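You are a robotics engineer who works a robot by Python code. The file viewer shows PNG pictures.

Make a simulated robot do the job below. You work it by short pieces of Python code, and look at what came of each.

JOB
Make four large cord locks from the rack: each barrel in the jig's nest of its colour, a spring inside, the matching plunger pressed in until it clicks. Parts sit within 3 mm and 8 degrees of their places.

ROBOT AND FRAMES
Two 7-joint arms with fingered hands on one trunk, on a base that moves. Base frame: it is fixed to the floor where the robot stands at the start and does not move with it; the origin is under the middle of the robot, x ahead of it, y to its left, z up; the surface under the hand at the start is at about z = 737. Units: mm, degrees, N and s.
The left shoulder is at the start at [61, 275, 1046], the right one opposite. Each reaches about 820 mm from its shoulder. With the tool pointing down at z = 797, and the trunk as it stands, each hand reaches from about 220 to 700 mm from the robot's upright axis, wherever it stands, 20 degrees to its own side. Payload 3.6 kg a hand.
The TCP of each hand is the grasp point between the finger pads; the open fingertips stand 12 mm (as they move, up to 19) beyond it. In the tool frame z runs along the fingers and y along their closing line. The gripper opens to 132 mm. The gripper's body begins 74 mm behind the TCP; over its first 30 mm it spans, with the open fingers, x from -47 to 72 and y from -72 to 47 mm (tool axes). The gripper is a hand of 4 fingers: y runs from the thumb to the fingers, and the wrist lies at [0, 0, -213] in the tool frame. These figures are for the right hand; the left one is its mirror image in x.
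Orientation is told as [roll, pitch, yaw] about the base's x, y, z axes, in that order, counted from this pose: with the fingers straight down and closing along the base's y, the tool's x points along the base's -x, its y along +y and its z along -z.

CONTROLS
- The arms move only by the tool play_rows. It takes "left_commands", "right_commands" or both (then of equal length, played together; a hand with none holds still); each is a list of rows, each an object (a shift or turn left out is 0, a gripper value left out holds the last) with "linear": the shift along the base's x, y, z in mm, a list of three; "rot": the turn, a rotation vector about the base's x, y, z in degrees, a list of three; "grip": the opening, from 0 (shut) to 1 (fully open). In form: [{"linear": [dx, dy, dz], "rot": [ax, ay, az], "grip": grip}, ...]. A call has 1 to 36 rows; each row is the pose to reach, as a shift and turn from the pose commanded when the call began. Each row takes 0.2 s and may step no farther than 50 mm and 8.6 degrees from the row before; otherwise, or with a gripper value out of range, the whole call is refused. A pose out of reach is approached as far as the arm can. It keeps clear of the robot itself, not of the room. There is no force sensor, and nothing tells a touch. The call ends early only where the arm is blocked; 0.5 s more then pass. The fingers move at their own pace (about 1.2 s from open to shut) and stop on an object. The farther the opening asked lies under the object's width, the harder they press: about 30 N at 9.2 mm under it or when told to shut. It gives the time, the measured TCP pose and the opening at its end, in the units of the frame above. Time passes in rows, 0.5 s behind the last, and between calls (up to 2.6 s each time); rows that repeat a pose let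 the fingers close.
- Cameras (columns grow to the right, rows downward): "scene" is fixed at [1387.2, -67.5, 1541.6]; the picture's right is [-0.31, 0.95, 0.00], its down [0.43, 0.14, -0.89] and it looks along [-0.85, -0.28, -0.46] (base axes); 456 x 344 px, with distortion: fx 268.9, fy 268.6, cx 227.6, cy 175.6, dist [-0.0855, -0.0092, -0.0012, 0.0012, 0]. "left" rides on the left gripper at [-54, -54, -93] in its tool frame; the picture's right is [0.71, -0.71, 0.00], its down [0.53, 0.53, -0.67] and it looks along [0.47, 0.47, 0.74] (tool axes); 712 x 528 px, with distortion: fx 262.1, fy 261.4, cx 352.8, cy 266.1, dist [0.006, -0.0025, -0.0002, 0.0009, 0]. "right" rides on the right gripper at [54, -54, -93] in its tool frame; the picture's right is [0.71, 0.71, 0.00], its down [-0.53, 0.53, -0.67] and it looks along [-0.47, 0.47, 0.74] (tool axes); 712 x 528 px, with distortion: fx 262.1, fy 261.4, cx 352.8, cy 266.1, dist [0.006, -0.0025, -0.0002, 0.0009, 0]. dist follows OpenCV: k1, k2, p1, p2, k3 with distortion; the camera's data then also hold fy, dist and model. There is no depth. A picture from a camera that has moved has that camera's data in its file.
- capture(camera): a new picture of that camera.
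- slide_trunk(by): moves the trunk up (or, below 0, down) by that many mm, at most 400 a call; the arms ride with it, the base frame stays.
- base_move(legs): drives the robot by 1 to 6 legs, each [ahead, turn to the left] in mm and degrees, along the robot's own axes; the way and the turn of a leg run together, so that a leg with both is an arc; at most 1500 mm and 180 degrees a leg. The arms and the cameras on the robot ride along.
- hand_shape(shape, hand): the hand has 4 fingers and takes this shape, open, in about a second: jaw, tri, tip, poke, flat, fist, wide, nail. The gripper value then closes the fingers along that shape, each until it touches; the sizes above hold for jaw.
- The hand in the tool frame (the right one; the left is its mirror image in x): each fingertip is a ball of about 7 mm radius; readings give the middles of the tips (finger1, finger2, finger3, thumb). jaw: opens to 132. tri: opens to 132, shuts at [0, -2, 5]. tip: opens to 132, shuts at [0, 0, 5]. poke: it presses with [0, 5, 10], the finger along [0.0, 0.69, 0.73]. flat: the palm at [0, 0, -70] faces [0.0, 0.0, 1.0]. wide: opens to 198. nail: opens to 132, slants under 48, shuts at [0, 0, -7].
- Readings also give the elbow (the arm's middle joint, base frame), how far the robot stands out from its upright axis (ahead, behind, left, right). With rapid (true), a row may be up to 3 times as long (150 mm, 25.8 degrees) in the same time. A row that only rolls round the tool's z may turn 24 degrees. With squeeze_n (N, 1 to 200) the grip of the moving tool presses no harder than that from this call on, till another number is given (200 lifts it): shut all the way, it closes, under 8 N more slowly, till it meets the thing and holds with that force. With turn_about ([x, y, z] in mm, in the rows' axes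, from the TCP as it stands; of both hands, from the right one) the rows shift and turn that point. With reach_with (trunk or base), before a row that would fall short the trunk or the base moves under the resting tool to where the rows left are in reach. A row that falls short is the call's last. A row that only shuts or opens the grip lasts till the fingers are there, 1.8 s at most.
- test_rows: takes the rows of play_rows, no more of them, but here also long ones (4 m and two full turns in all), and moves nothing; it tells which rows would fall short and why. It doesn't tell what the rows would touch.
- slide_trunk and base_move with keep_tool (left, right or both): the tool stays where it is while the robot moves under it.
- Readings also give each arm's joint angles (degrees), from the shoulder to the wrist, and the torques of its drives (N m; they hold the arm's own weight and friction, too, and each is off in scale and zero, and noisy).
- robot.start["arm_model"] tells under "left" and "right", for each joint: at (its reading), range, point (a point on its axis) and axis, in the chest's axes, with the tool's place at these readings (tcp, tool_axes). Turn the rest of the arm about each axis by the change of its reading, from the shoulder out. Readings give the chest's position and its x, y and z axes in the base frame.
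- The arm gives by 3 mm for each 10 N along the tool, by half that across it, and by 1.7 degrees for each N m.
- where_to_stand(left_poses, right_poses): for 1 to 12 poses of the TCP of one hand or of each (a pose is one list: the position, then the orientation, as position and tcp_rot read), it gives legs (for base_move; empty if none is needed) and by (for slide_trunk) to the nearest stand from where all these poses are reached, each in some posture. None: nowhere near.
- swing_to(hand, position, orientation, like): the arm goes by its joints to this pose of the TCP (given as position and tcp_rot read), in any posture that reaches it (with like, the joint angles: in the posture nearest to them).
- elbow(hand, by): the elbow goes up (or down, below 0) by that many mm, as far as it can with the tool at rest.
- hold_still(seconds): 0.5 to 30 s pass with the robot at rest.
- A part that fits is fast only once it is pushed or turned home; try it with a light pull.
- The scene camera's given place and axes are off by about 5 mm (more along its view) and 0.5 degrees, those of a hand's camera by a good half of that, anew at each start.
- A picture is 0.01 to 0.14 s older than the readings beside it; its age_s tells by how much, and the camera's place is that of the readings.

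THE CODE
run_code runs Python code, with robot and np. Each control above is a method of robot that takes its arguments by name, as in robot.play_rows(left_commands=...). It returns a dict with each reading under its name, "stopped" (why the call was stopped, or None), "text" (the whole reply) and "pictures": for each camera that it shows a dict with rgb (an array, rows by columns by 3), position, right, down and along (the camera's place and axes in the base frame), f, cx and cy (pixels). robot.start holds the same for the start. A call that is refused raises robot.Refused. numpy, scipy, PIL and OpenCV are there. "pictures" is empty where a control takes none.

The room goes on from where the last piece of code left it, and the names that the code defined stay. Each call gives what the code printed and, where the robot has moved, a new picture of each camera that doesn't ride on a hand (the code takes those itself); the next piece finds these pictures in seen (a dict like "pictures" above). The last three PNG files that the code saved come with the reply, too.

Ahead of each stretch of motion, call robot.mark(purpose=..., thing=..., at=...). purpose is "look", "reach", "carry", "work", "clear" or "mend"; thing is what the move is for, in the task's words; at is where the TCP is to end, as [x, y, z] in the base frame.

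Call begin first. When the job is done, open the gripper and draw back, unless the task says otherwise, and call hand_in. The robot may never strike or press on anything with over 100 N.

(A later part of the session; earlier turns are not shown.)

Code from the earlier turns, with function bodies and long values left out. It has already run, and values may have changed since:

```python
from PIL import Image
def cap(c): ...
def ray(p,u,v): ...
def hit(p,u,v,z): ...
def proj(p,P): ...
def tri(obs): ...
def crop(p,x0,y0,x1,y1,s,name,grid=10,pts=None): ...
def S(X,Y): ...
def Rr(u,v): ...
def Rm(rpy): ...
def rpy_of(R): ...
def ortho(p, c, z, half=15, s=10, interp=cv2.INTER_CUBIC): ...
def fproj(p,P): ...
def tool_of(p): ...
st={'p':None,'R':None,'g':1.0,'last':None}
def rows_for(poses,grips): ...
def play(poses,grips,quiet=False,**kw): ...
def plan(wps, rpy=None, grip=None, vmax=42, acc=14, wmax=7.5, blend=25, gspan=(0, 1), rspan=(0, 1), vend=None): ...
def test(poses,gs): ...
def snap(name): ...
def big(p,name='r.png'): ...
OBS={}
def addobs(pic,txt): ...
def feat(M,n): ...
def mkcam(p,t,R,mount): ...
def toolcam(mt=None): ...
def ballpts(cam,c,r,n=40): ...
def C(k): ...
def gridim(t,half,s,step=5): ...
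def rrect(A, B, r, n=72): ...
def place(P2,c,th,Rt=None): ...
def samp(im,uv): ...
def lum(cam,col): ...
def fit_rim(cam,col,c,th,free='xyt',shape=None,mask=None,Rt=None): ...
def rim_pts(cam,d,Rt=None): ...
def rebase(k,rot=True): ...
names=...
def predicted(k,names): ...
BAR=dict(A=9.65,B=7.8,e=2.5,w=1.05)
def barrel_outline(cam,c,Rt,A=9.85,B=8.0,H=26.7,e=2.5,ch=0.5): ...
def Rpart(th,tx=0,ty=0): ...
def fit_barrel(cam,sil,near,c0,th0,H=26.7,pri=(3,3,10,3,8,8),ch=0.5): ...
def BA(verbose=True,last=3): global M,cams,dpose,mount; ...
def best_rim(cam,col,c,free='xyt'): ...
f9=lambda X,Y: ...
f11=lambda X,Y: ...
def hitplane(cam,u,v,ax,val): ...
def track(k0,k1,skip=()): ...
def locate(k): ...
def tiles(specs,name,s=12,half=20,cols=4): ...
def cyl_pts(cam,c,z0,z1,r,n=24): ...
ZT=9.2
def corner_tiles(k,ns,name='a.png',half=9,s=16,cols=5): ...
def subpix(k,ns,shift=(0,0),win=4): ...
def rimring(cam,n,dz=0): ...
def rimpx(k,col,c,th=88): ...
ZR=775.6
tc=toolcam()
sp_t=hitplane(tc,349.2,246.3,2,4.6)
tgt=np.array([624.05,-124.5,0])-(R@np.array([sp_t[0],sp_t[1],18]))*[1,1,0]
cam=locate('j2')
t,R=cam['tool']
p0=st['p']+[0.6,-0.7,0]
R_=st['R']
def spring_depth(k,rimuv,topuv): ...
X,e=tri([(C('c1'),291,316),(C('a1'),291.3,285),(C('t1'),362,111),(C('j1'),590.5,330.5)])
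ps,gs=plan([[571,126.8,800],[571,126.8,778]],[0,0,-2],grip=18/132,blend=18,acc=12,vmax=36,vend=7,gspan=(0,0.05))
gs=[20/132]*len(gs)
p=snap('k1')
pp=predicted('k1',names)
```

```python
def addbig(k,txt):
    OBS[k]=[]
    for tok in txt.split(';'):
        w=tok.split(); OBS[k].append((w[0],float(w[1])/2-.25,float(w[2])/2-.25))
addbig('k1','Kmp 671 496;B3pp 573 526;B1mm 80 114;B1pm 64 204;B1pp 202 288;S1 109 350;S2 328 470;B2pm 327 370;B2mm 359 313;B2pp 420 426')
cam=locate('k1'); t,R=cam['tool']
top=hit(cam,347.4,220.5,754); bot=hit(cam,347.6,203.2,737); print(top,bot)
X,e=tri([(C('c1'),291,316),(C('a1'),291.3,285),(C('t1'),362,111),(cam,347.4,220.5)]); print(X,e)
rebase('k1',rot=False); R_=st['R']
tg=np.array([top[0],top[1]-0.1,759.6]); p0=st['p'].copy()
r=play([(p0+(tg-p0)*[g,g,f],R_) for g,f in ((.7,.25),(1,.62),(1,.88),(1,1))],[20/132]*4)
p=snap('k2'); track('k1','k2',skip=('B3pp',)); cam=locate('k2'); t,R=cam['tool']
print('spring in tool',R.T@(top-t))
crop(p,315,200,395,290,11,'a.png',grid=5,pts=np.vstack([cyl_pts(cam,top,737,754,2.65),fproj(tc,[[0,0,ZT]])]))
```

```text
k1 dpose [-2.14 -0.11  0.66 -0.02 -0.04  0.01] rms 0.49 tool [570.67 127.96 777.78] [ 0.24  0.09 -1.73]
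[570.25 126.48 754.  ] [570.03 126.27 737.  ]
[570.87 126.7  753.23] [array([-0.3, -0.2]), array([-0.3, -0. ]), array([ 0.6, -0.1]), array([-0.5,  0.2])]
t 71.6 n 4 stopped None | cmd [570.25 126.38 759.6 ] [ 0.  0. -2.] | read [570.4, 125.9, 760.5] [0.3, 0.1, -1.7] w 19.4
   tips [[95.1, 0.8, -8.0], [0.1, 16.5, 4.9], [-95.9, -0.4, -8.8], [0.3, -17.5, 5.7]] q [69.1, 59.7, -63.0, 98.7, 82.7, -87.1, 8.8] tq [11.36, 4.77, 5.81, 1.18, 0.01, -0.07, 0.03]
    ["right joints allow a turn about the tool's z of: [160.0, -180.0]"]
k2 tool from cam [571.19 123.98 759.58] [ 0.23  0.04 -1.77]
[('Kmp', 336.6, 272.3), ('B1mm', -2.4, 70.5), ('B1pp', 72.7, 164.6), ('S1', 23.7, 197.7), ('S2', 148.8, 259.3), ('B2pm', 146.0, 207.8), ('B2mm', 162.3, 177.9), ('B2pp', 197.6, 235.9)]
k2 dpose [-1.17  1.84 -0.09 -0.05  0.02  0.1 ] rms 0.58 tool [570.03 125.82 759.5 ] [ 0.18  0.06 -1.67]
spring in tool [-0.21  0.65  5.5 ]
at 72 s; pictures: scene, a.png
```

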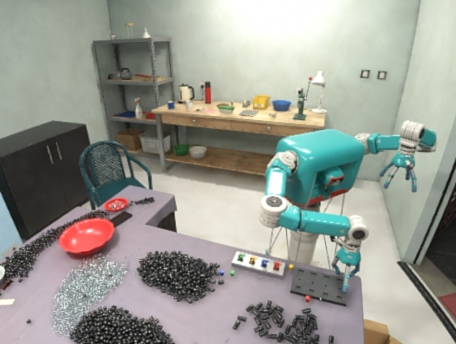

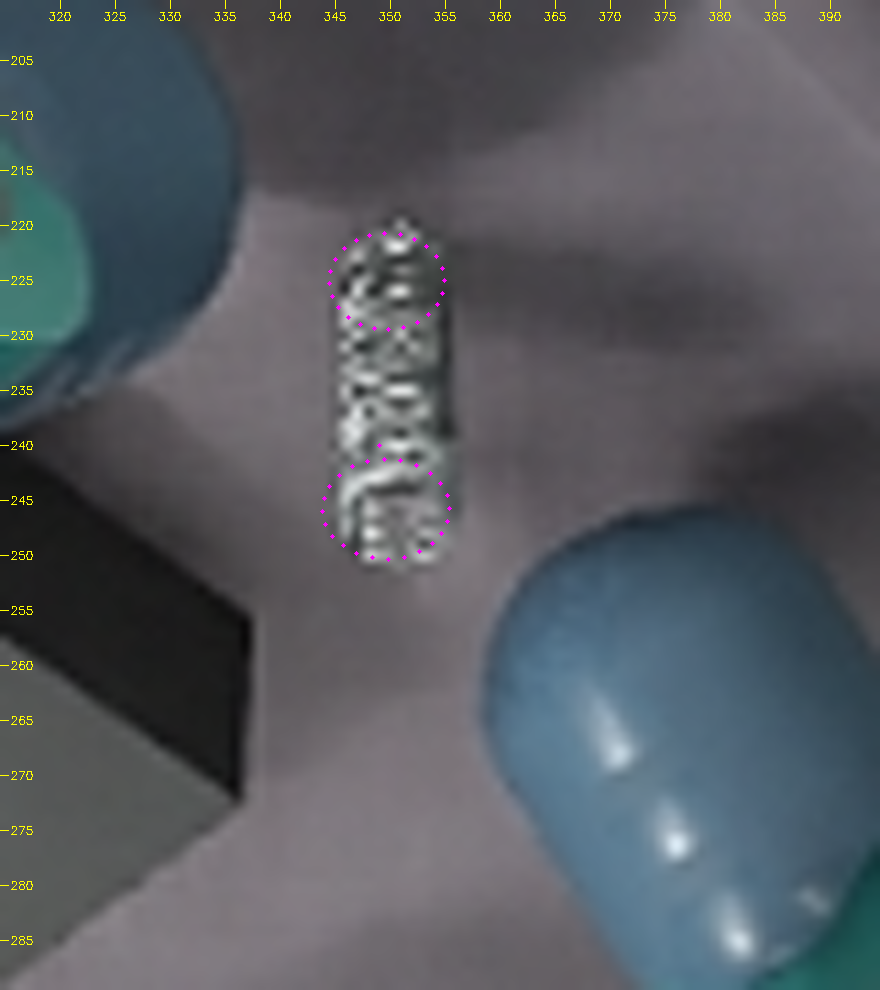

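```python
p0=st['p']+[-0.3,1.0,0]; R_=st['R']
r=play([(p0,R_),(p0,R_),(p0,R_)],[20/132,20/132,0],squeeze_n=3)
p=snap('k3'); crop(p,315,200,395,290,8,'a.png',grid=5)
robot.mark(purpose="carry",thing="spring",at=[622.5,-173,792])
r=play([(p0+[0,0,dz],R_) for dz in (5,13,21)],[0]*3)
p=snap('k4'); crop(p,315,200,395,290,8,'b.png',grid=5)
```

```text
t 73.3 n 3 stopped None | cmd [569.95 127.38 759.6 ] [ 0.  0. -2.] | read [570.7, 125.7, 760.3] [0.3, 0.1, -1.7] w 0.0
   tips [[90.1, 0.5, -4.1], [0.0, 8.3, 6.3], [-91.6, -0.4, -5.5], [0.0, -5.7, 5.8]] q [69.2, 59.6, -63.0, 98.6, 82.7, -87.2, 8.9] tq [11.56, 5.32, 5.95, 0.73, 0.03, -0.08, 0.0]
    ["right joints allow a turn about the tool's z of: [160.0, -180.0]"]
k3 tool from cam [569.53 127.04 758.96] [ 0.16  0.09 -1.8 ]
t 74.3 n 3 stopped None | cmd [569.95 127.38 780.6 ] [ 0.  0. -2.] | read [570.3, 127.6, 782.1] [0.2, 0.1, -1.7] w 0.0
   tips [[87.2, 0.0, -1.7], [0.0, 8.3, 6.3], [-86.5, 0.1, -2.3], [0.0, -5.7, 5.8]] q [71.1, 60.4, -62.9, 99.0, 84.6, -88.4, 9.1] tq [12.23, 5.45, 6.16, 0.29, 0.11, -0.14, -0.07]
    ["right joints allow a turn about the tool's z of: [160.0, -180.0]"]
k4 tool from cam [570.15 125.4  780.05] [ 0.19  0.14 -1.79]
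at 74 s; pictures: scene, a.png, b.png
```

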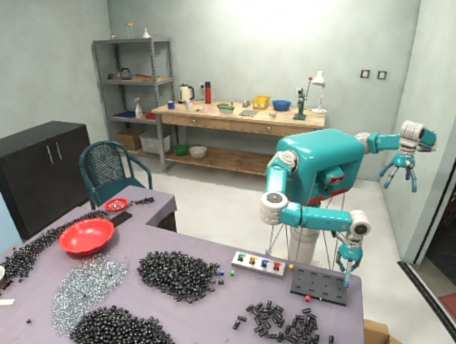

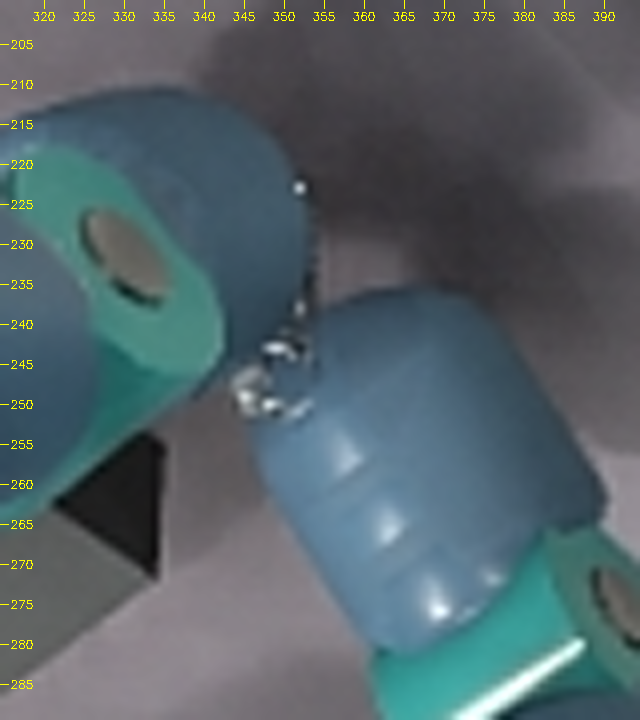

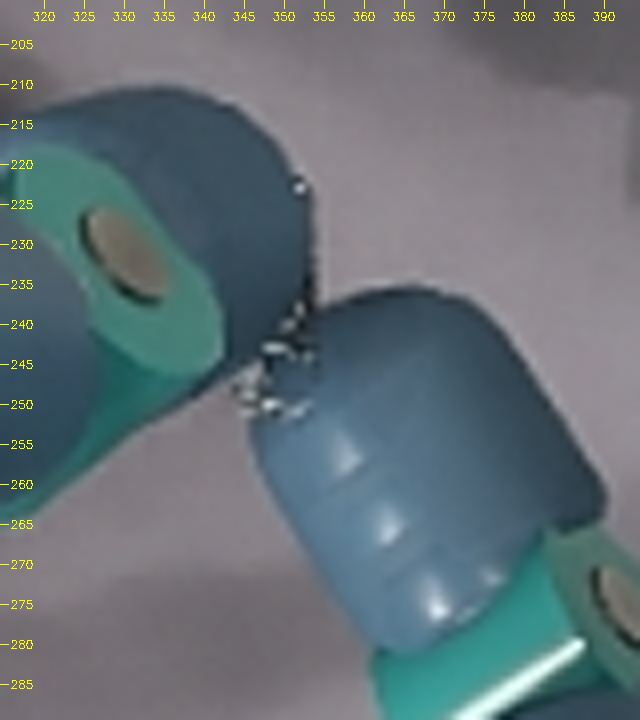

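```python
ps,gs=plan([[575,100,814],[622,-172.6,814],[622,-172.6,800.5]],[0,0,-2],blend=[25,11],acc=11,vmax=38,vend=7)
r=play(ps,gs)
p=snap('l1'); big(p)
ns=['N2pm','N2mp','N2mm','Jmp','N1mm','N1pp','N0pp','N3mp','Kpm','N1mp']
corner_tiles('l1',ns,'b.png')
crop(p,310,170,400,260,11,'a.png',grid=5)
```

```text
t 77.3 n 13 stopped None | cmd [ 622.  -172.6  800.5] [ 0.  0. -2.] | read [622.1, -173.7, 801.0] [0.3, 0.1, -1.7] w 0.0
   tips [[88.0, -0.3, -1.7], [0.0, 8.3, 6.3], [-86.5, 0.1, -2.3], [0.0, -5.7, 5.8]] q [44.8, 115.2, -60.5, 118.3, 103.3, -62.5, -26.4] tq [3.08, 8.58, 4.61, -0.9, -0.06, 0.03, 0.0]
    ["right joints allow a turn about the tool's z of: [190.0, -140.0]"]
l1 tool from cam [ 621.5  -173.27  799.05] [ 0.25  0.09 -1.65]
{'N2pm': [322.1, 204.8], 'N2mp': [376.4, 208.8], 'N2mm': [347.0, 180.8], 'Jmp': [479.3, 242.9], 'N1mm': [268.1, 105.5], 'N1pp': [285.5, 174.2], 'N0pp': [191.5, 95.5], 'N3mp': [424.7, 254.6], 'Kpm': [377.6, 331.2], 'N1mp': [310.1, 145.6]}
at 77 s; pictures: scene, r.png, b.png, a.png
```

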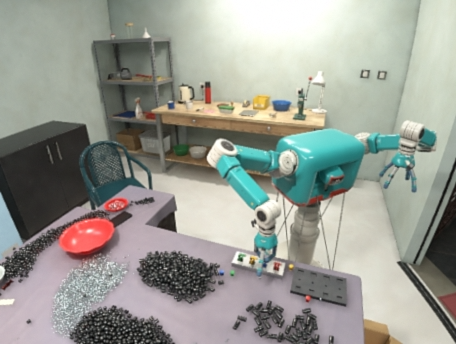

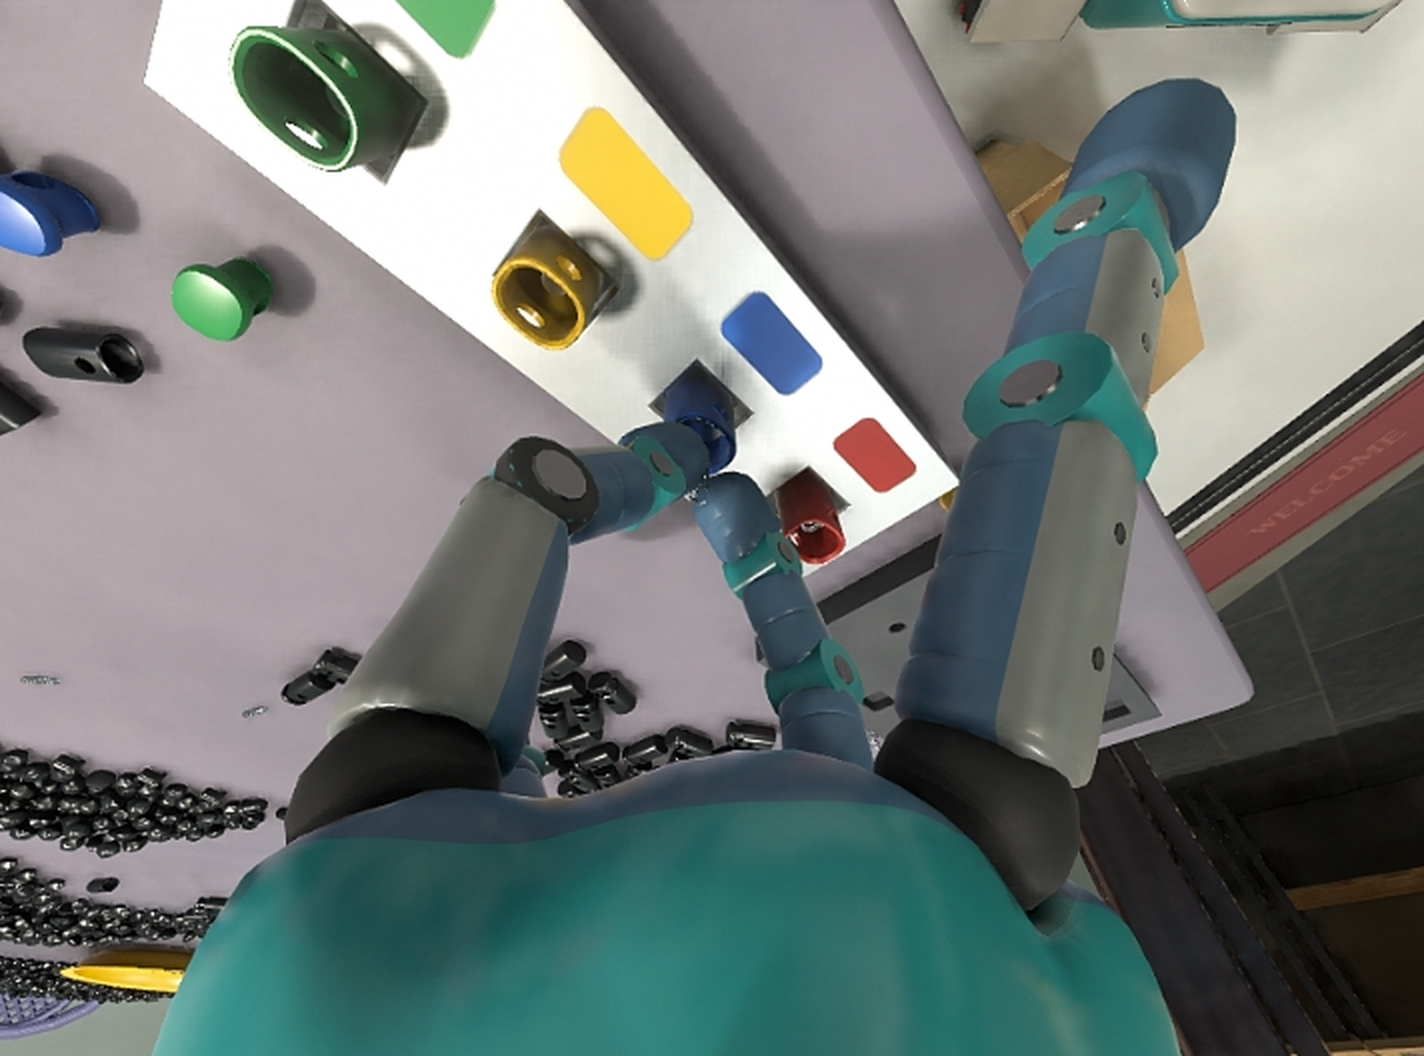

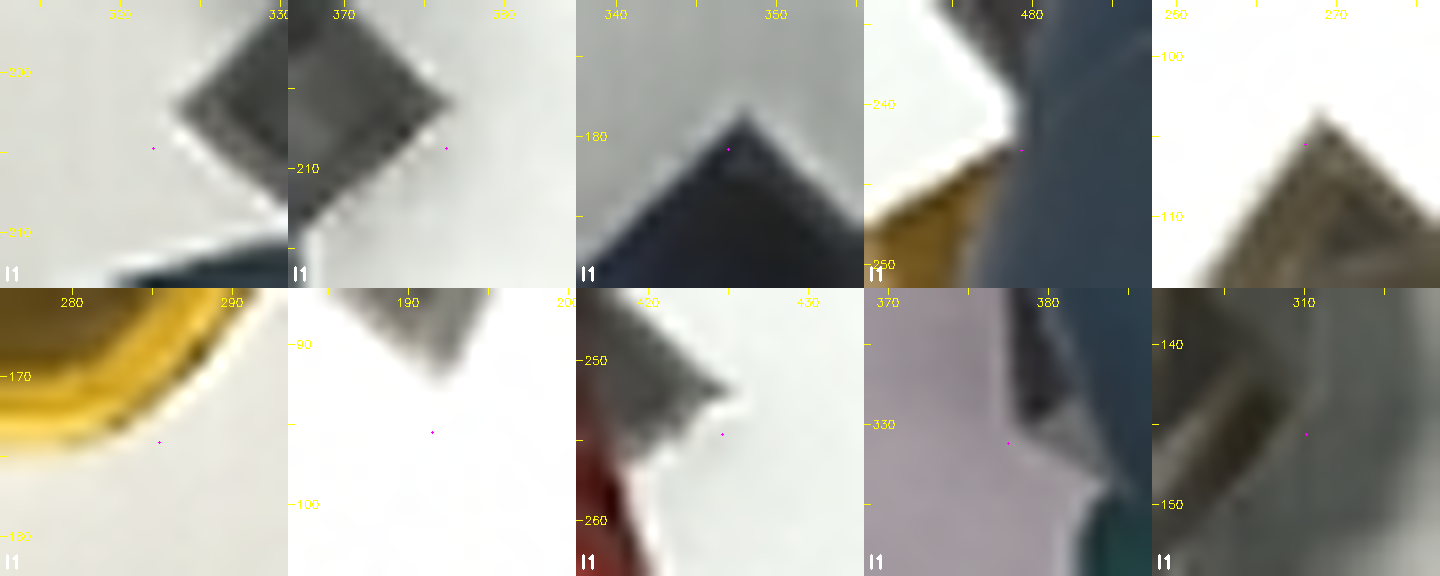

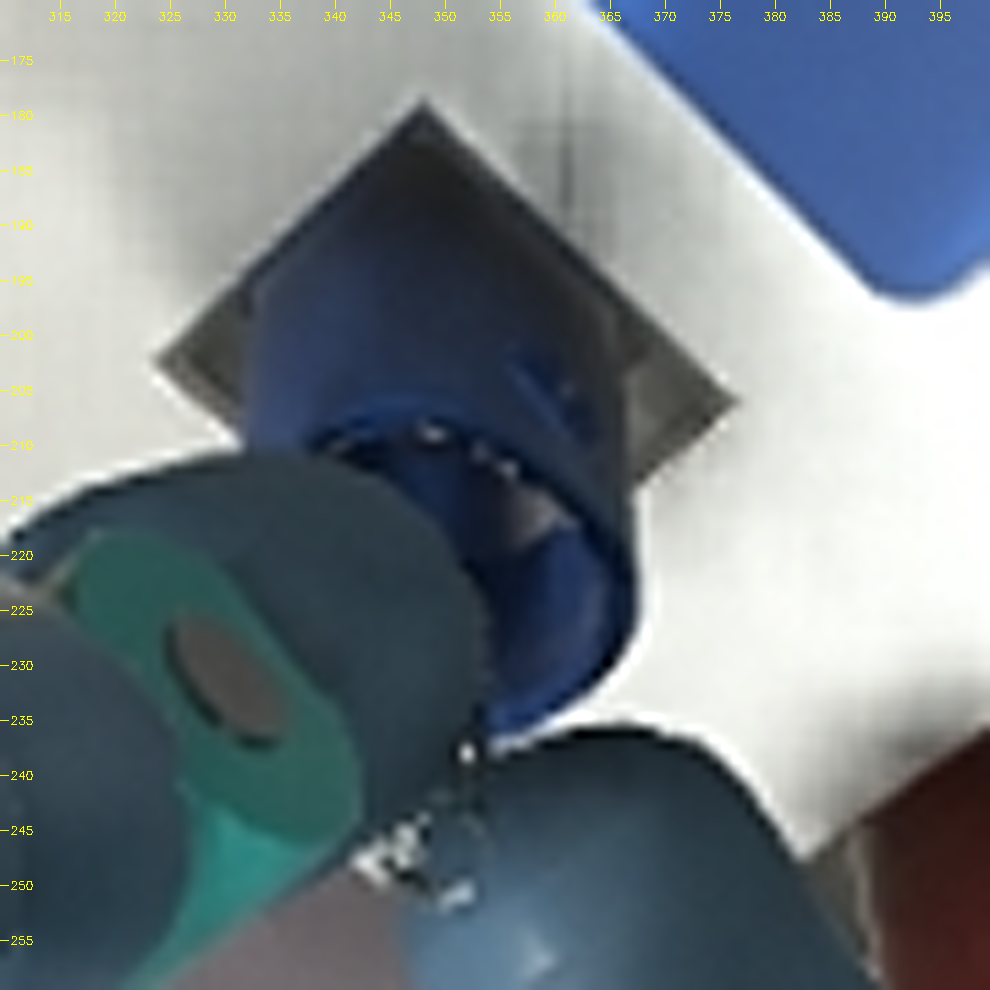

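```python
addobs('l1','N2pm 323 202.2;N2mp 377.2 206;N2mm 348 178.3;N1mm 269 103.1;N0pp 192.3 93;N3mp 425.8 251.9;Kpm 377.9 330;N1mp 311.2 142.8')
cam=locate('l1'); t,R=cam['tool']
RIM={'N2':np.array([622.55,-173.0]),'N3':np.array([623.8,-124.3])}
for n,c in (('N1','Y'),('N0','G')):
    d=fit_rim(cam,c,[*feat(M,n)[:2],ZR],88,'xyt'); print(n,d,feat(M,n)); RIM[n]=np.array([d['x'],d['y']])
def spring_down(k,n,kk,skip=()):
    cam=C(k); t,R=cam['tool']
    tgt=np.r_[RIM[n]-(R@np.array([0,0.2,18]))[:2],792.3]; print('tool',t,'target',tgt)
    rebase(k,rot=False); R_=st['R']; p0=st['p'].copy()
    r=play([(p0+(tgt-p0)*[1,1,f],R_) for f in (.45,1)],[0]*2)
    p=snap(kk); track(k,kk,skip=skip); cam=locate(kk); t,R=cam['tool']
    foot=t+R@np.array([0,0.2,21.5]); print('spring foot',foot,'to axis',RIM[n]-foot[:2])
    crop(p,310,180,400,270,11,'a.png',grid=5,pts=rim_pts(cam,dict(x=RIM[n][0],y=RIM[n][1],z=ZR,t=88,**BAR)))
spring_down('l1','N2','l2',skip=('N2pm','N1mp','Kpm'))
```

```text
l1 dpose [ 1.04  0.27  0.94  0.04  0.02 -0.09] rms 0.28 tool [ 622.54 -172.99  799.99] [ 0.29  0.11 -1.73]
N1 {'x': 620.57, 'y': -220.89, 'z': 775.6, 't': 86.68, 'A': 9.65, 'B': 7.8, 'e': 2.5, 'w': 1.05, 'score': 18.02} [ 620.37 -220.39  757.77]
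N0 {'x': 619.58, 'y': -268.03, 'z': 775.6, 't': 86.51, 'A': 9.65, 'B': 7.8, 'e': 2.5, 'w': 1.05, 'score': 22.78} [ 618.72 -268.27  757.77]
tool [ 622.54 -172.99  799.99] target [ 622.58 -173.29  792.3 ]
t 77.9 n 2 stopped None | cmd [ 622.58 -173.29  792.3 ] [ 0.  0. -2.] | read [623.5, -173.2, 792.9] [0.2, 0.2, -1.7] w 0.0
   tips [[88.4, 0.0, -3.2], [0.0, 8.3, 6.3], [-86.5, 0.1, -2.3], [0.0, -5.7, 5.8]] q [44.2, 114.5, -61.0, 118.1, 102.4, -61.6, -26.2] tq [3.47, 8.92, 4.76, -1.11, 0.03, -0.01, 0.03]
    ["right joints allow a turn about the tool's z of: [190.0, -140.0]"]
l2 tool from cam [ 622.24 -174.6   791.88] [ 0.14  0.16 -1.61]
[('N2mp', 379.2, 213.8), ('N2mm', 349.3, 185.4), ('N1mm', 266.0, 107.9), ('N0pp', 185.2, 97.4), ('N3mp', 428.8, 260.2)]
l2 dpose [ 0.47  1.09  0.33  0.1   0.   -0.14] rms 0.29 tool [ 622.72 -173.51  792.21] [ 0.25  0.17 -1.75]
spring foot [ 622.66 -173.22  770.71] to axis [-0.11  0.22]
at 78 s; pictures: scene, a.png
```

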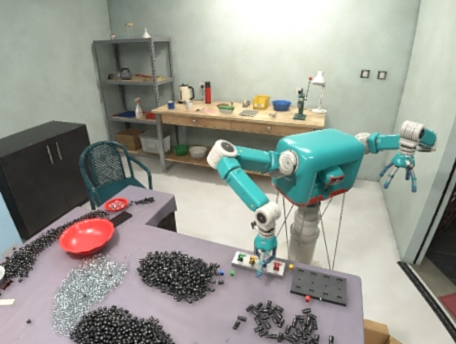

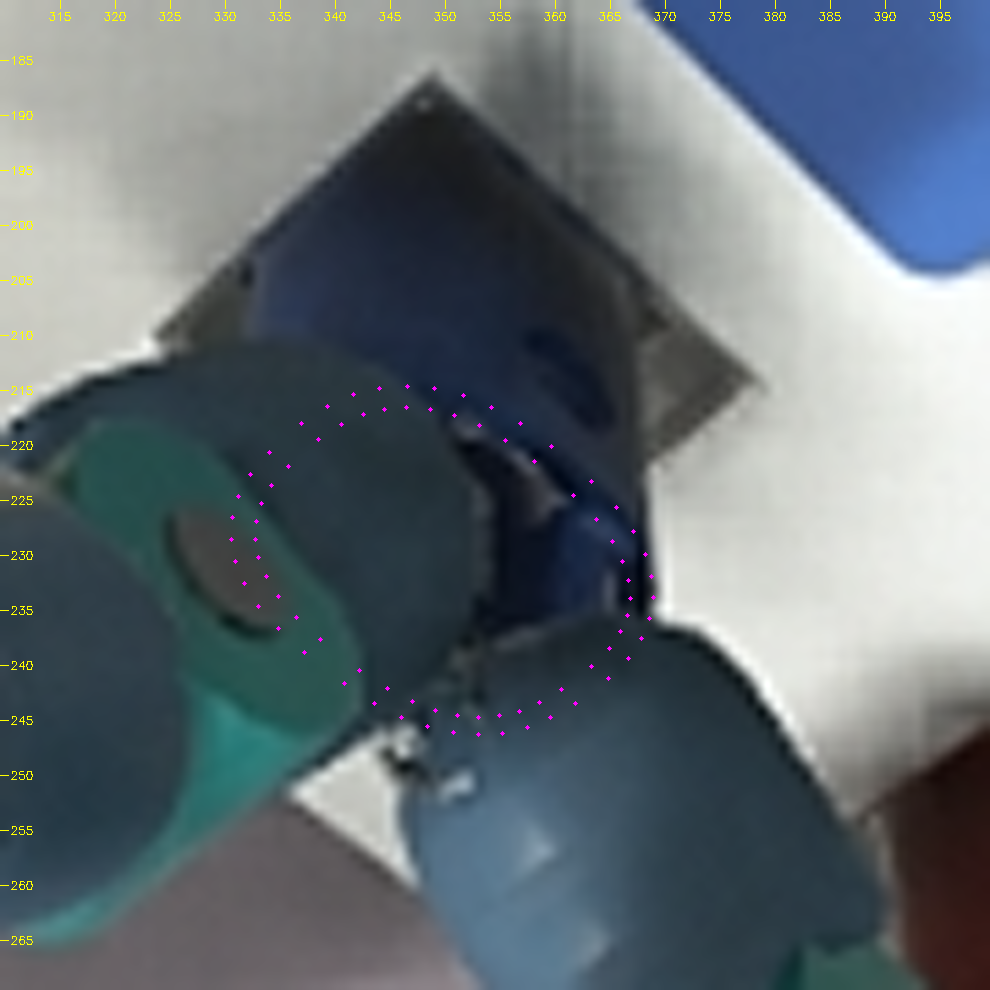

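```python
p0=st['p'].copy(); R_=st['R']
r=play([(p0,R_)],[16/132])
p=snap('l3'); crop(p,310,180,400,270,7,'b.png',grid=5)
X,e=tri([(C('c1'),121.8,96),(C('b1'),86,315),(C('a1'),160.3,91.7),(C('t1'),222.5,18.8),(C('i1'),364.3,326),(C('k1'),99.5,286)]); print(X,e)
def rack_edge_x(y):
    a,b=feat(M,'Kpm'),feat(M,'Kpp'); return a[0]+(b[0]-a[0])*(y-a[1])/(b[1]-a[1])
print(rack_edge_x(X[1]))
Image.fromarray(gridim(ortho(C('t1'),(770,60),750,60,7),60,7,10)).save('a.png')
Image.fromarray(gridim(ortho(C('i1'),(770,20),750,60,7),60,7,10)).save('c.png')
```

```text
t 79.4 n 1 stopped None | cmd [ 622.58 -173.29  792.3 ] [ 0.  0. -2.] | read [623.6, -173.2, 793.3] [0.3, 0.1, -1.7] w 13.5
   tips [[96.1, -0.7, -8.8], [-0.5, 14.9, 6.0], [-96.5, -0.3, -9.1], [0.6, -15.0, 6.4]] q [44.2, 114.6, -61.0, 118.1, 102.4, -61.6, -26.1] tq [3.67, 8.96, 4.79, -0.96, 0.06, -0.08, -0.01]
    ["right joints allow a turn about the tool's z of: [190.0, -140.0]"]
l3 tool from cam [ 622.35 -174.5   792.35] [ 0.17  0.12 -1.66]
[711.83  45.65 753.44] [array([ 0.7, -0.5]), array([-0.3, -0.1]), array([0. , 0.6]), array([-0.5,  0.1]), array([ 0.6, -0. ]), array([-0.5, -0.4])]
707.520428182256
at 79 s; pictures: scene, b.png, a.png, c.png
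```

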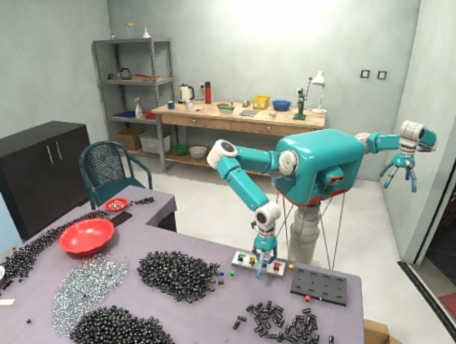

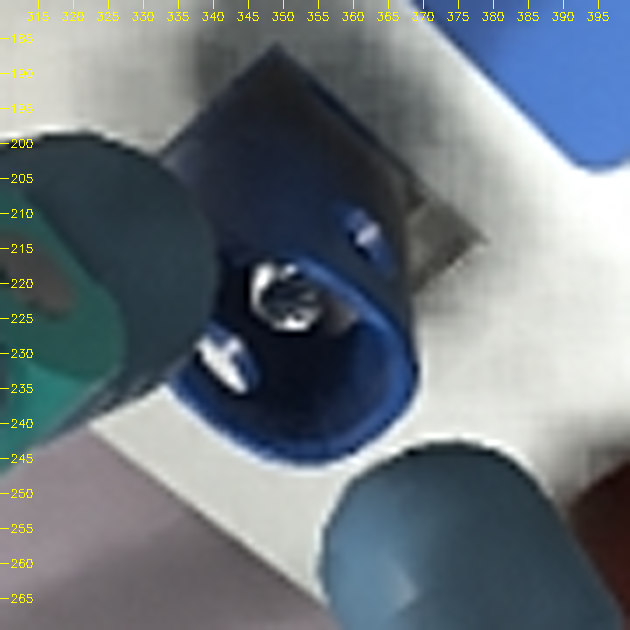

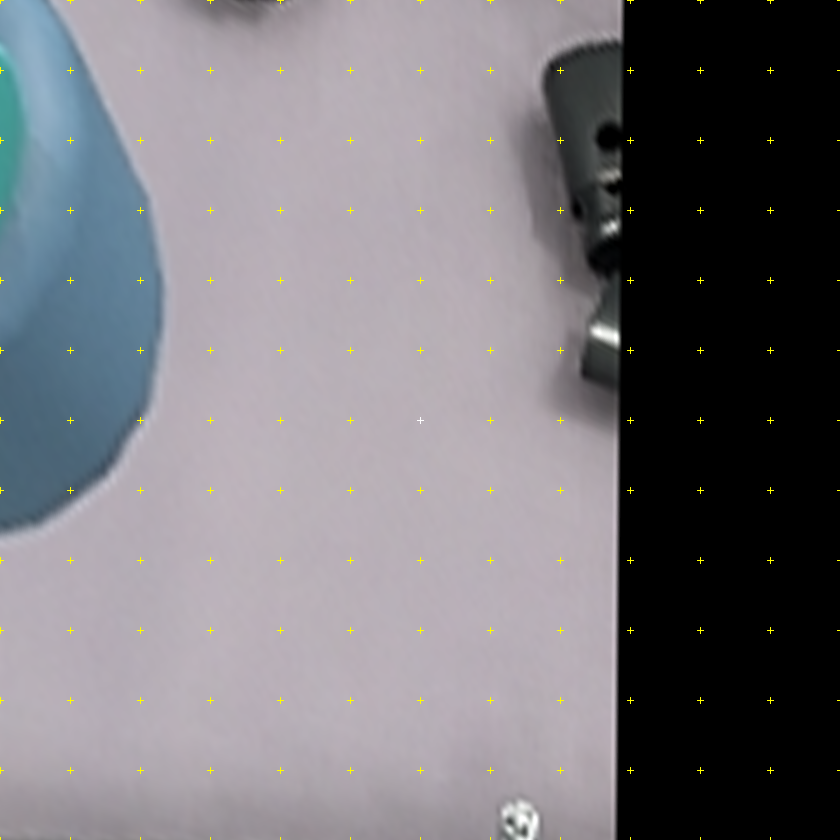

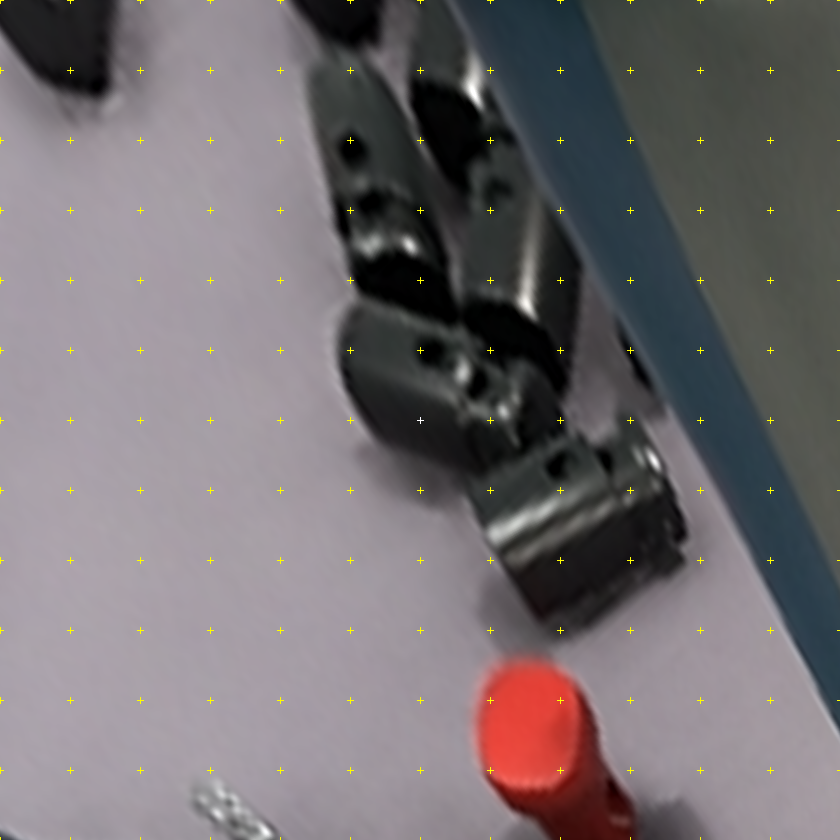

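```python
robot.mark(purpose="clear",thing="spring",at=[622.6,-173.3,812])
robot.mark(purpose="reach",thing="spring",at=[712.2,45.7,763])
ps,gs=plan([[622.6,-173.3,816],[712.2,45.7,802],[712.2,45.7,778]],[0,0,-2],blend=[16,18],acc=11,vmax=38,vend=7)
gs=[16/132]*len(gs)
r=play(ps,gs)
p=snap('m1'); big(p)
pp=predicted('m1',names)
crop(p,300,150,420,270,9,'a.png',grid=5,pts=np.vstack([cyl_pts(C('m1'),X,737,753.5,2.65),list(pp.values())]))
```

```text
t 82.3 n 12 stopped None | cmd [712.2  45.7 778. ] [ 0.  0. -2.] | read [711.2, 45.5, 779.1] [0.3, 0.1, -1.7] w 13.6
   tips [[96.1, -0.7, -8.8], [-0.5, 14.9, 6.0], [-92.8, -0.6, -5.4], [0.6, -15.0, 6.4]] q [67.6, 69.1, -61.1, 78.8, 88.1, -85.7, -20.0] tq [11.01, 6.69, 5.56, 0.45, -0.02, 0.0, 0.04]
    ["right joints allow a turn about the tool's z of: [190.0, -150.0]"]
m1 tool from cam [711.84  44.74 779.62] [ 0.24  0.1  -1.72]
at 82 s; pictures: scene, r.png, a.png
```

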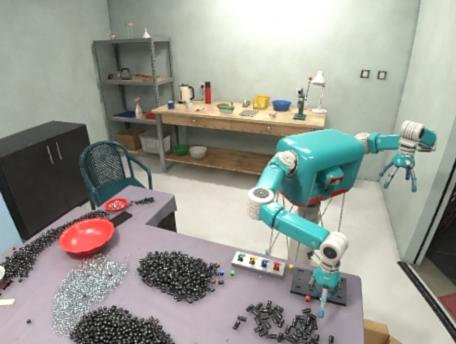

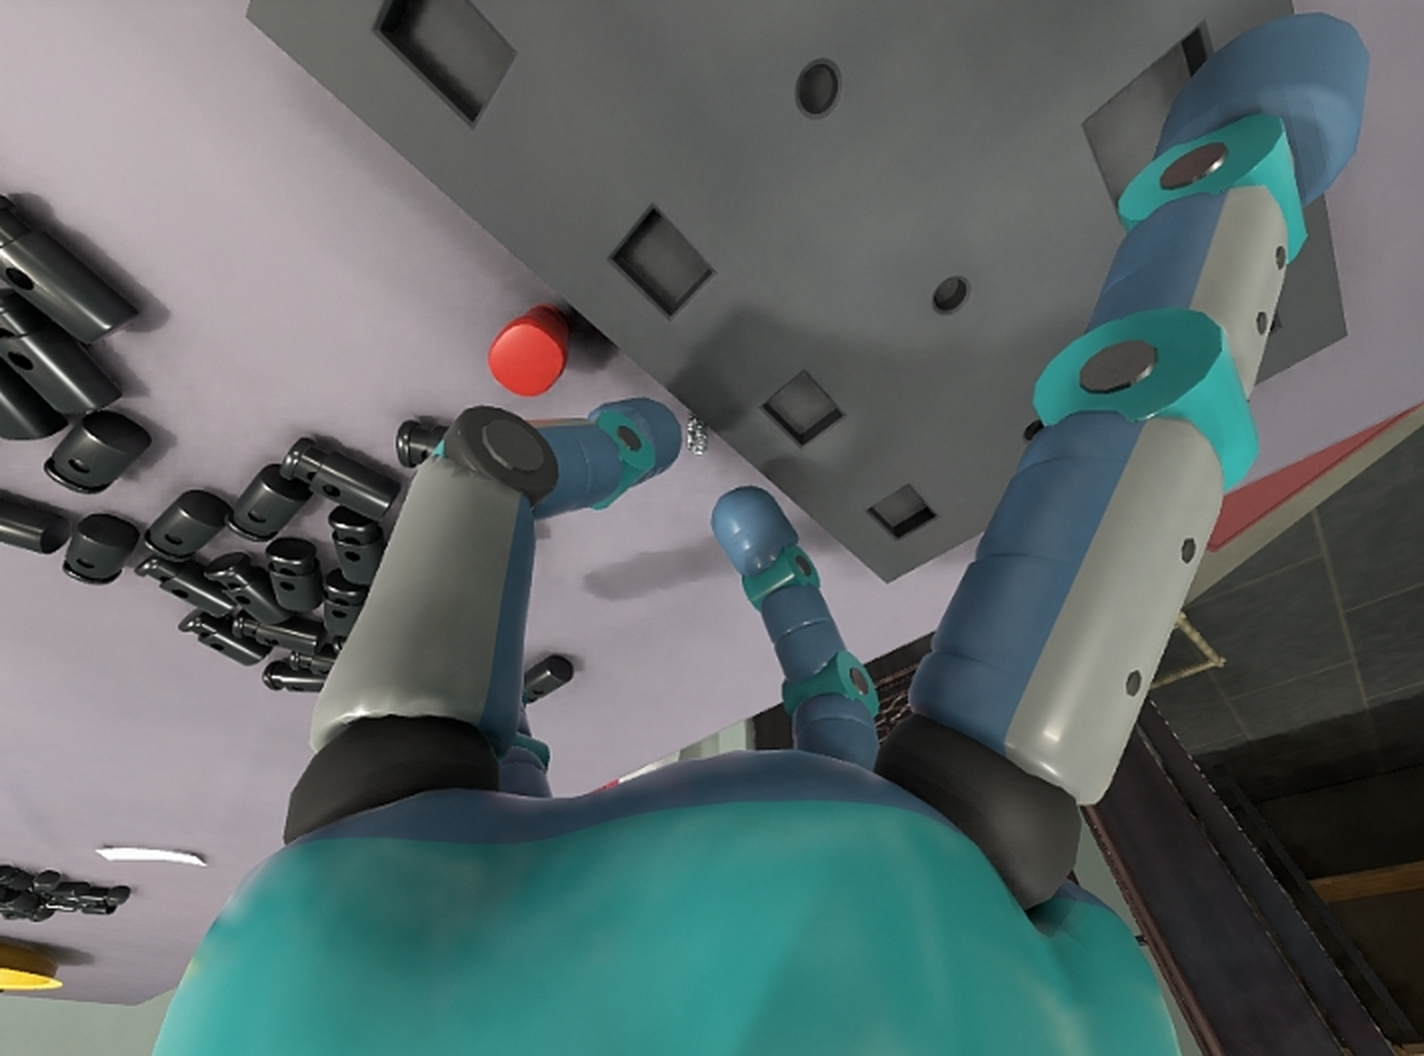

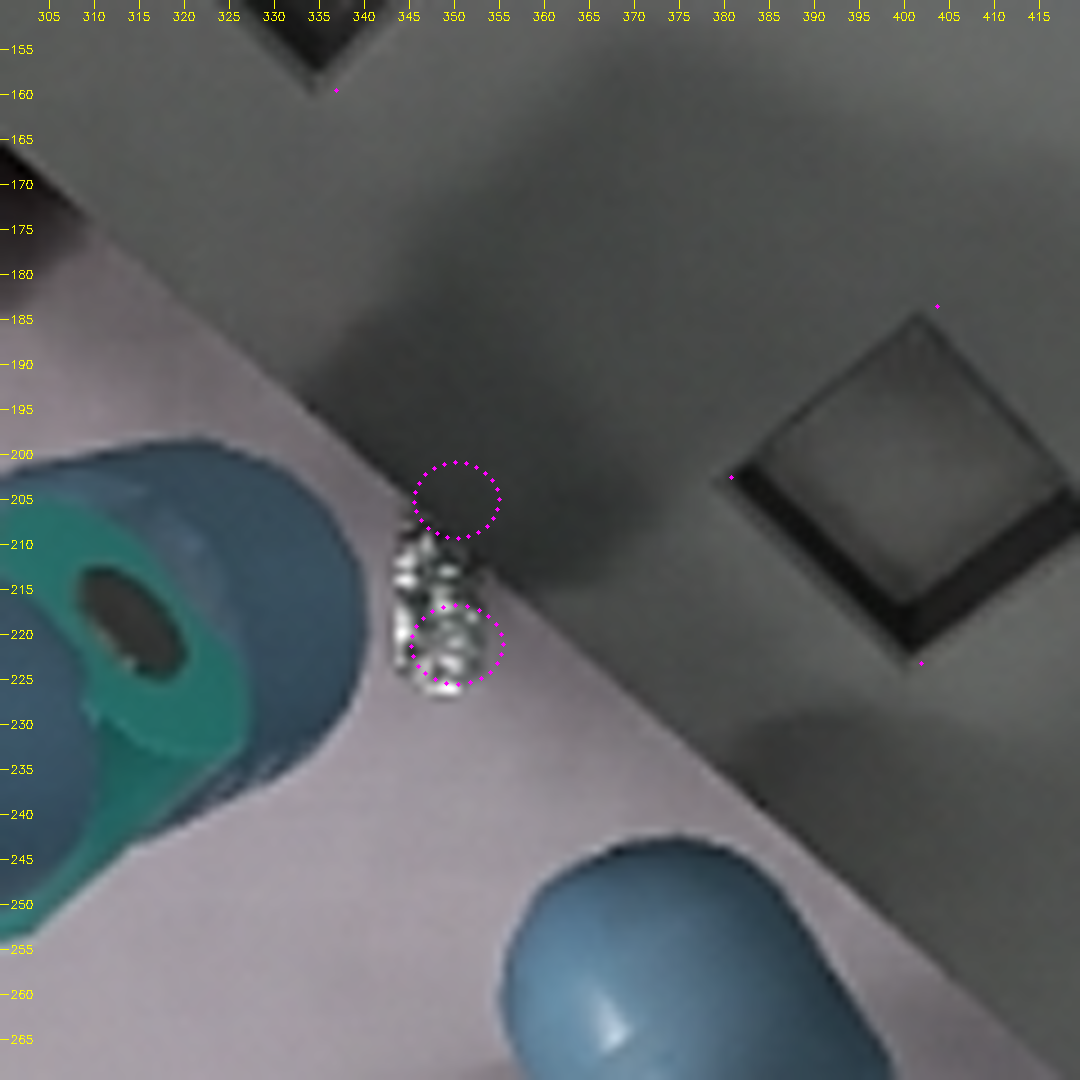

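```python
addbig('m1','Kpm 246 16;P0pp 474 128;P0mp 518 51;P0pm 372 29;P1mm 653 203;P1mp 717 272;P1pp 669 320;P1pm 607 258;P2mm 804 368;P2pm 757 406;P2pp 801 448;Kpp 888 583;Kmp 1347 336;S1 819 88;S2 951 294')
cam=locate('m1'); t,R=cam['tool']
X,e=tri([(C('c1'),121.8,96),(C('b1'),86,315),(C('a1'),160.3,91.7),(C('t1'),222.5,18.8),(C('i1'),364.3,326),(C('k1'),99.5,286),(cam,348.6,222.6)]); print(X,e)
top=hit(cam,348.6,222.6,753.7); print(top,'edge',rack_edge_x(top[1]),hit(cam,380,235.3,749.05),rack_edge_x(hit(cam,380,235.3,749.05)[1]))
rebase('m1',rot=False); R_=st['R']
tg=np.array([top[0]+0.3,top[1]-0.1,763.0]); p0=st['p'].copy()
r=play([(p0+(tg-p0)*[g,g,f],R_) for g,f in ((.7,.3),(1,.65),(1,.88),(1,1))],[16/132]*4)
p=snap('m2'); track('m1','m2',skip=('Kpm','P0pm','P0mp','Kmp')); cam=locate('m2'); t,R=cam['tool']
print('spring in tool',R.T@(top-t))
crop(p,315,200,395,290,11,'a.png',grid=5,pts=np.vstack([cyl_pts(cam,top,737,753.7,2.65),fproj(tc,[[0,0,ZT]])]))
```

```text
m1 dpose [-0.38  1.03 -1.46 -0.07 -0.1  -0.02] rms 0.55 tool [711.47  45.77 778.17] [ 0.16  0.01 -1.74]
[711.85  45.7  753.45] [array([ 0.6, -0.5]), array([-0.3, -0. ]), array([-0. ,  0.6]), array([-0.6,  0.1]), array([0.6, 0. ]), array([-0.4, -0.3]), array([-0.1, -0.5])]
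[711.91  45.85 753.7 ] edge 707.5273050262732 [708.36  66.27 749.05] 708.2386891502085
t 83.4 n 4 stopped None | cmd [712.21  45.75 763.  ] [ 0.  0. -2.] | read [713.4, 45.5, 765.1] [0.3, 0.1, -1.7] w 13.6
   tips [[96.1, -0.7, -8.8], [-0.5, 14.9, 6.0], [-92.8, -0.6, -5.4], [0.6, -15.0, 6.4]] q [66.3, 68.2, -61.4, 78.0, 87.4, -84.2, -20.3] tq [11.12, 6.55, 5.56, 0.66, -0.07, 0.02, 0.04]
    ["right joints allow a turn about the tool's z of: [190.0, -150.0]"]
m2 tool from cam [713.13  45.45 762.93] [ 0.2   0.06 -1.75]
[('P0pp', 221.6, 65.4), ('P1mm', 324.1, 107.8), ('P1mp', 360.1, 145.5), ('P1pp', 353.9, 200.7), ('P1pm', 298.5, 137.9), ('P2mm', 407.8, 197.3), ('P2pm', 400.2, 233.4), ('P2pp', 406.2, 240.3), ('Kpp', 450.8, 308.2), ('S1', 418.1, 45.2), ('S2', 490.5, 157.3)]
m2 dpose [-0.79  0.42  0.17 -0.09  0.06 -0.06] rms 8.9 tool [712.34  45.87 763.1 ] [ 0.11  0.12 -1.81]
spring in tool [ 0.41 -0.05  9.4 ]
at 83 s; pictures: scene, a.png
```

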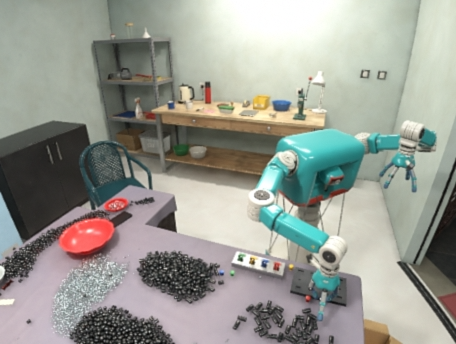

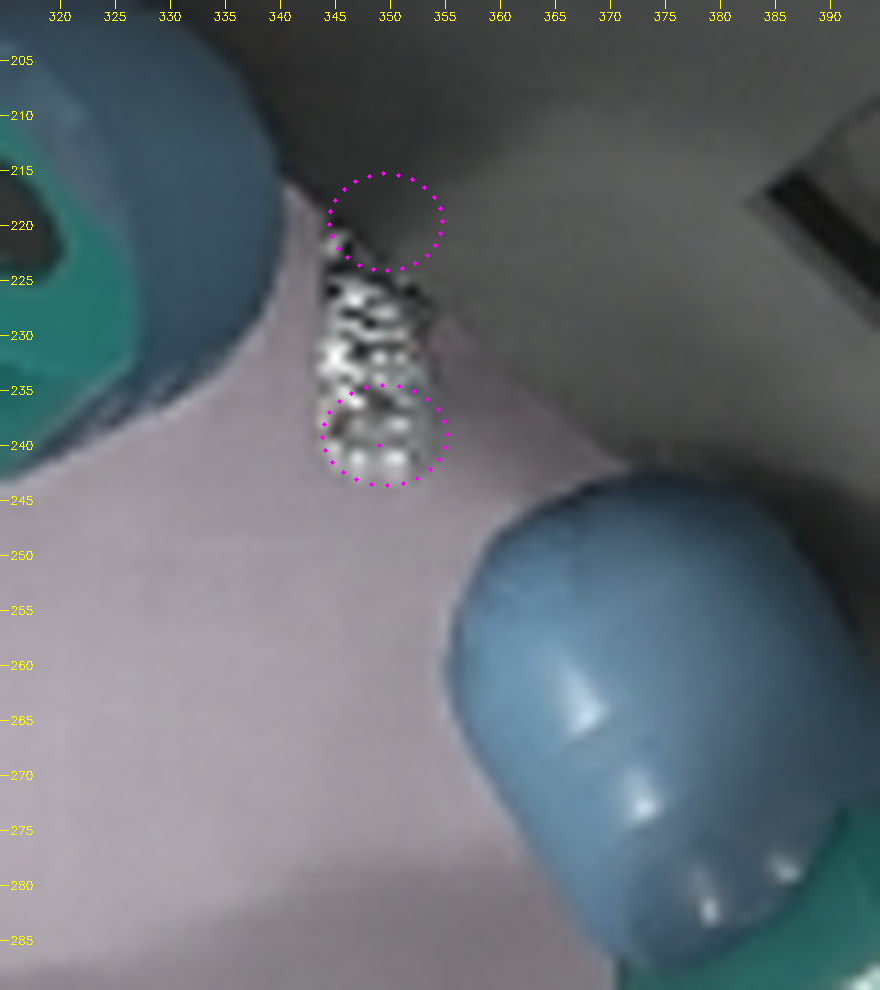

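```python
p0=st['p']+[-0.1,0,-1.3]; R_=st['R']
r=play([(p0,R_)],[16/132])
p=snap('m3'); OBS['m2']=[o for o in OBS['m2'] if o[0] not in ('P1pp','P2pm')]; locate('m2'); track('m2','m3'); cam=locate('m3'); t,R=cam['tool']
print('spring in tool',R.T@(top-t))
crop(p,315,200,395,290,11,'a.png',grid=5,pts=np.vstack([cyl_pts(cam,top,737,753.7,2.65),fproj(tc,[[0,0,ZT]])]))
```

```text
t 84.1 n 1 stopped None | cmd [712.11  45.75 761.7 ] [ 0.  0. -2.] | read [712.7, 45.6, 763.8] [0.2, 0.0, -1.8] w 14.5
   tips [[96.1, -0.7, -8.8], [0.2, 14.6, 6.2], [-92.8, -0.6, -5.4], [0.0, -14.4, 5.5]] q [66.2, 68.3, -61.3, 78.0, 87.3, -84.0, -20.3] tq [10.37, 5.9, 4.86, 0.62, 0.22, -0.22, -0.03]
    ["right joints allow a turn about the tool's z of: [190.0, -150.0]"]
m3 tool from cam [712.17  44.42 761.96] [ 0.35 -0.03 -1.73]
m2 dpose [-0.83  0.53  0.37 -0.13  0.03 -0.05] rms 0.63 tool [712.3   45.98 763.3 ] [ 0.07  0.08 -1.8 ]
[('P0pp', 221.7, 66.6), ('P1mm', 324.8, 109.2), ('P1mp', 361.1, 146.8), ('P1pm', 299.2, 139.4), ('P2mm', 408.8, 198.9), ('P2pp', 407.4, 242.3), ('Kpp', 451.8, 309.7), ('S1', 419.6, 45.6), ('S2', 492.4, 158.6)]
m3 dpose [ 0.23  1.17  0.29 -0.21  0.04 -0.09] rms 0.66 tool [712.4   45.58 762.26] [ 0.14  0.   -1.82]
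spring in tool [0.5  0.23 8.56]
at 84 s; pictures: scene, a.png
```

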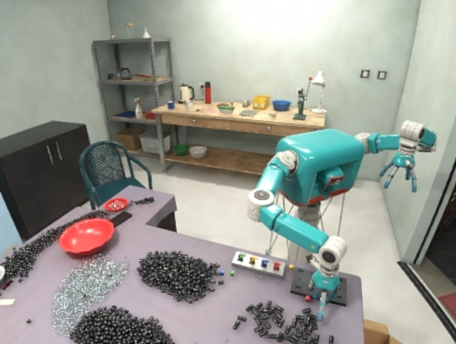

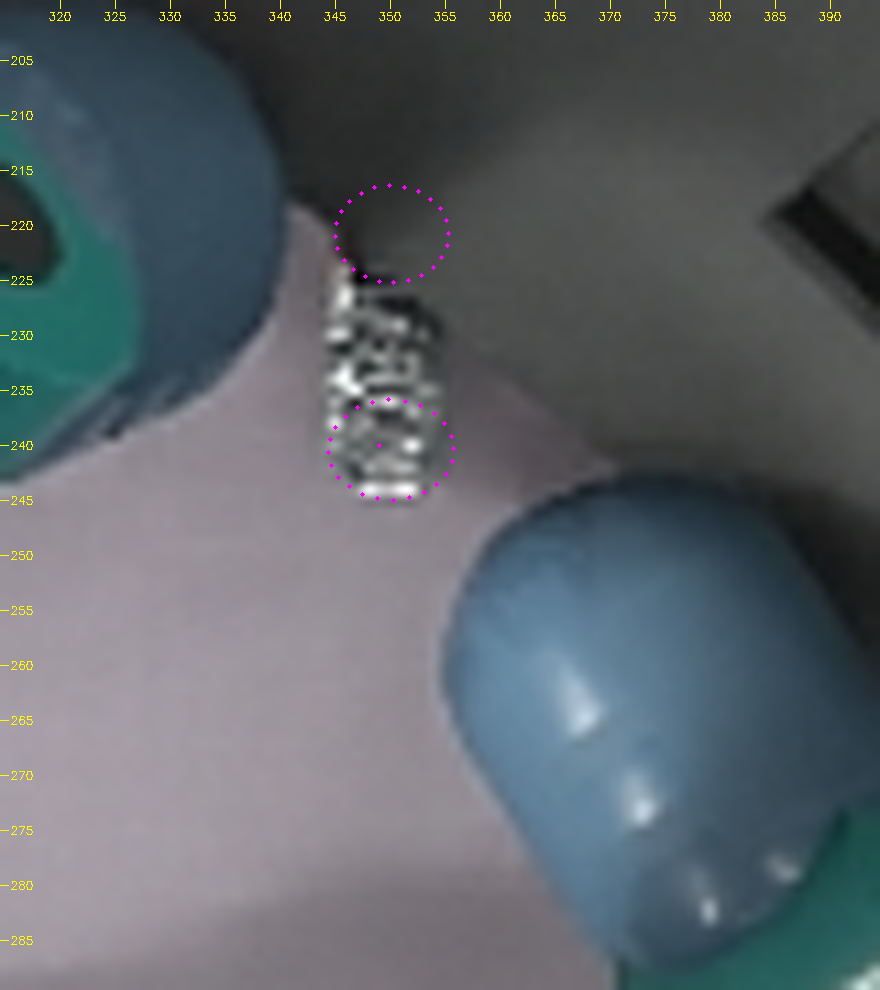

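```python
p0=st['p'].copy(); R_=st['R']
r=play([(p0,R_)],[0],squeeze_n=4)
p=snap('m4'); crop(p,315,200,395,290,11,'a.png',grid=5)
```

```text
t 84.8 n 1 stopped None | cmd [712.11  45.75 761.7 ] [ 0.  0. -2.] | read [712.6, 46.1, 763.9] [0.2, 0.0, -1.8] w 2.5
   tips [[96.1, -0.7, -8.8], [0.3, 9.0, 6.6], [-92.8, -0.6, -5.4], [0.2, -8.1, 5.1]] q [66.2, 68.2, -61.3, 78.0, 87.3, -84.1, -20.3] tq [10.77, 6.21, 4.93, 0.54, 0.35, -0.39, -0.03]
    ["right joints allow a turn about the tool's z of: [190.0, -150.0]"]
m4 tool from cam [712.17  44.92 762.16] [ 0.36 -0.03 -1.74]
at 85 s; pictures: scene, a.png
```

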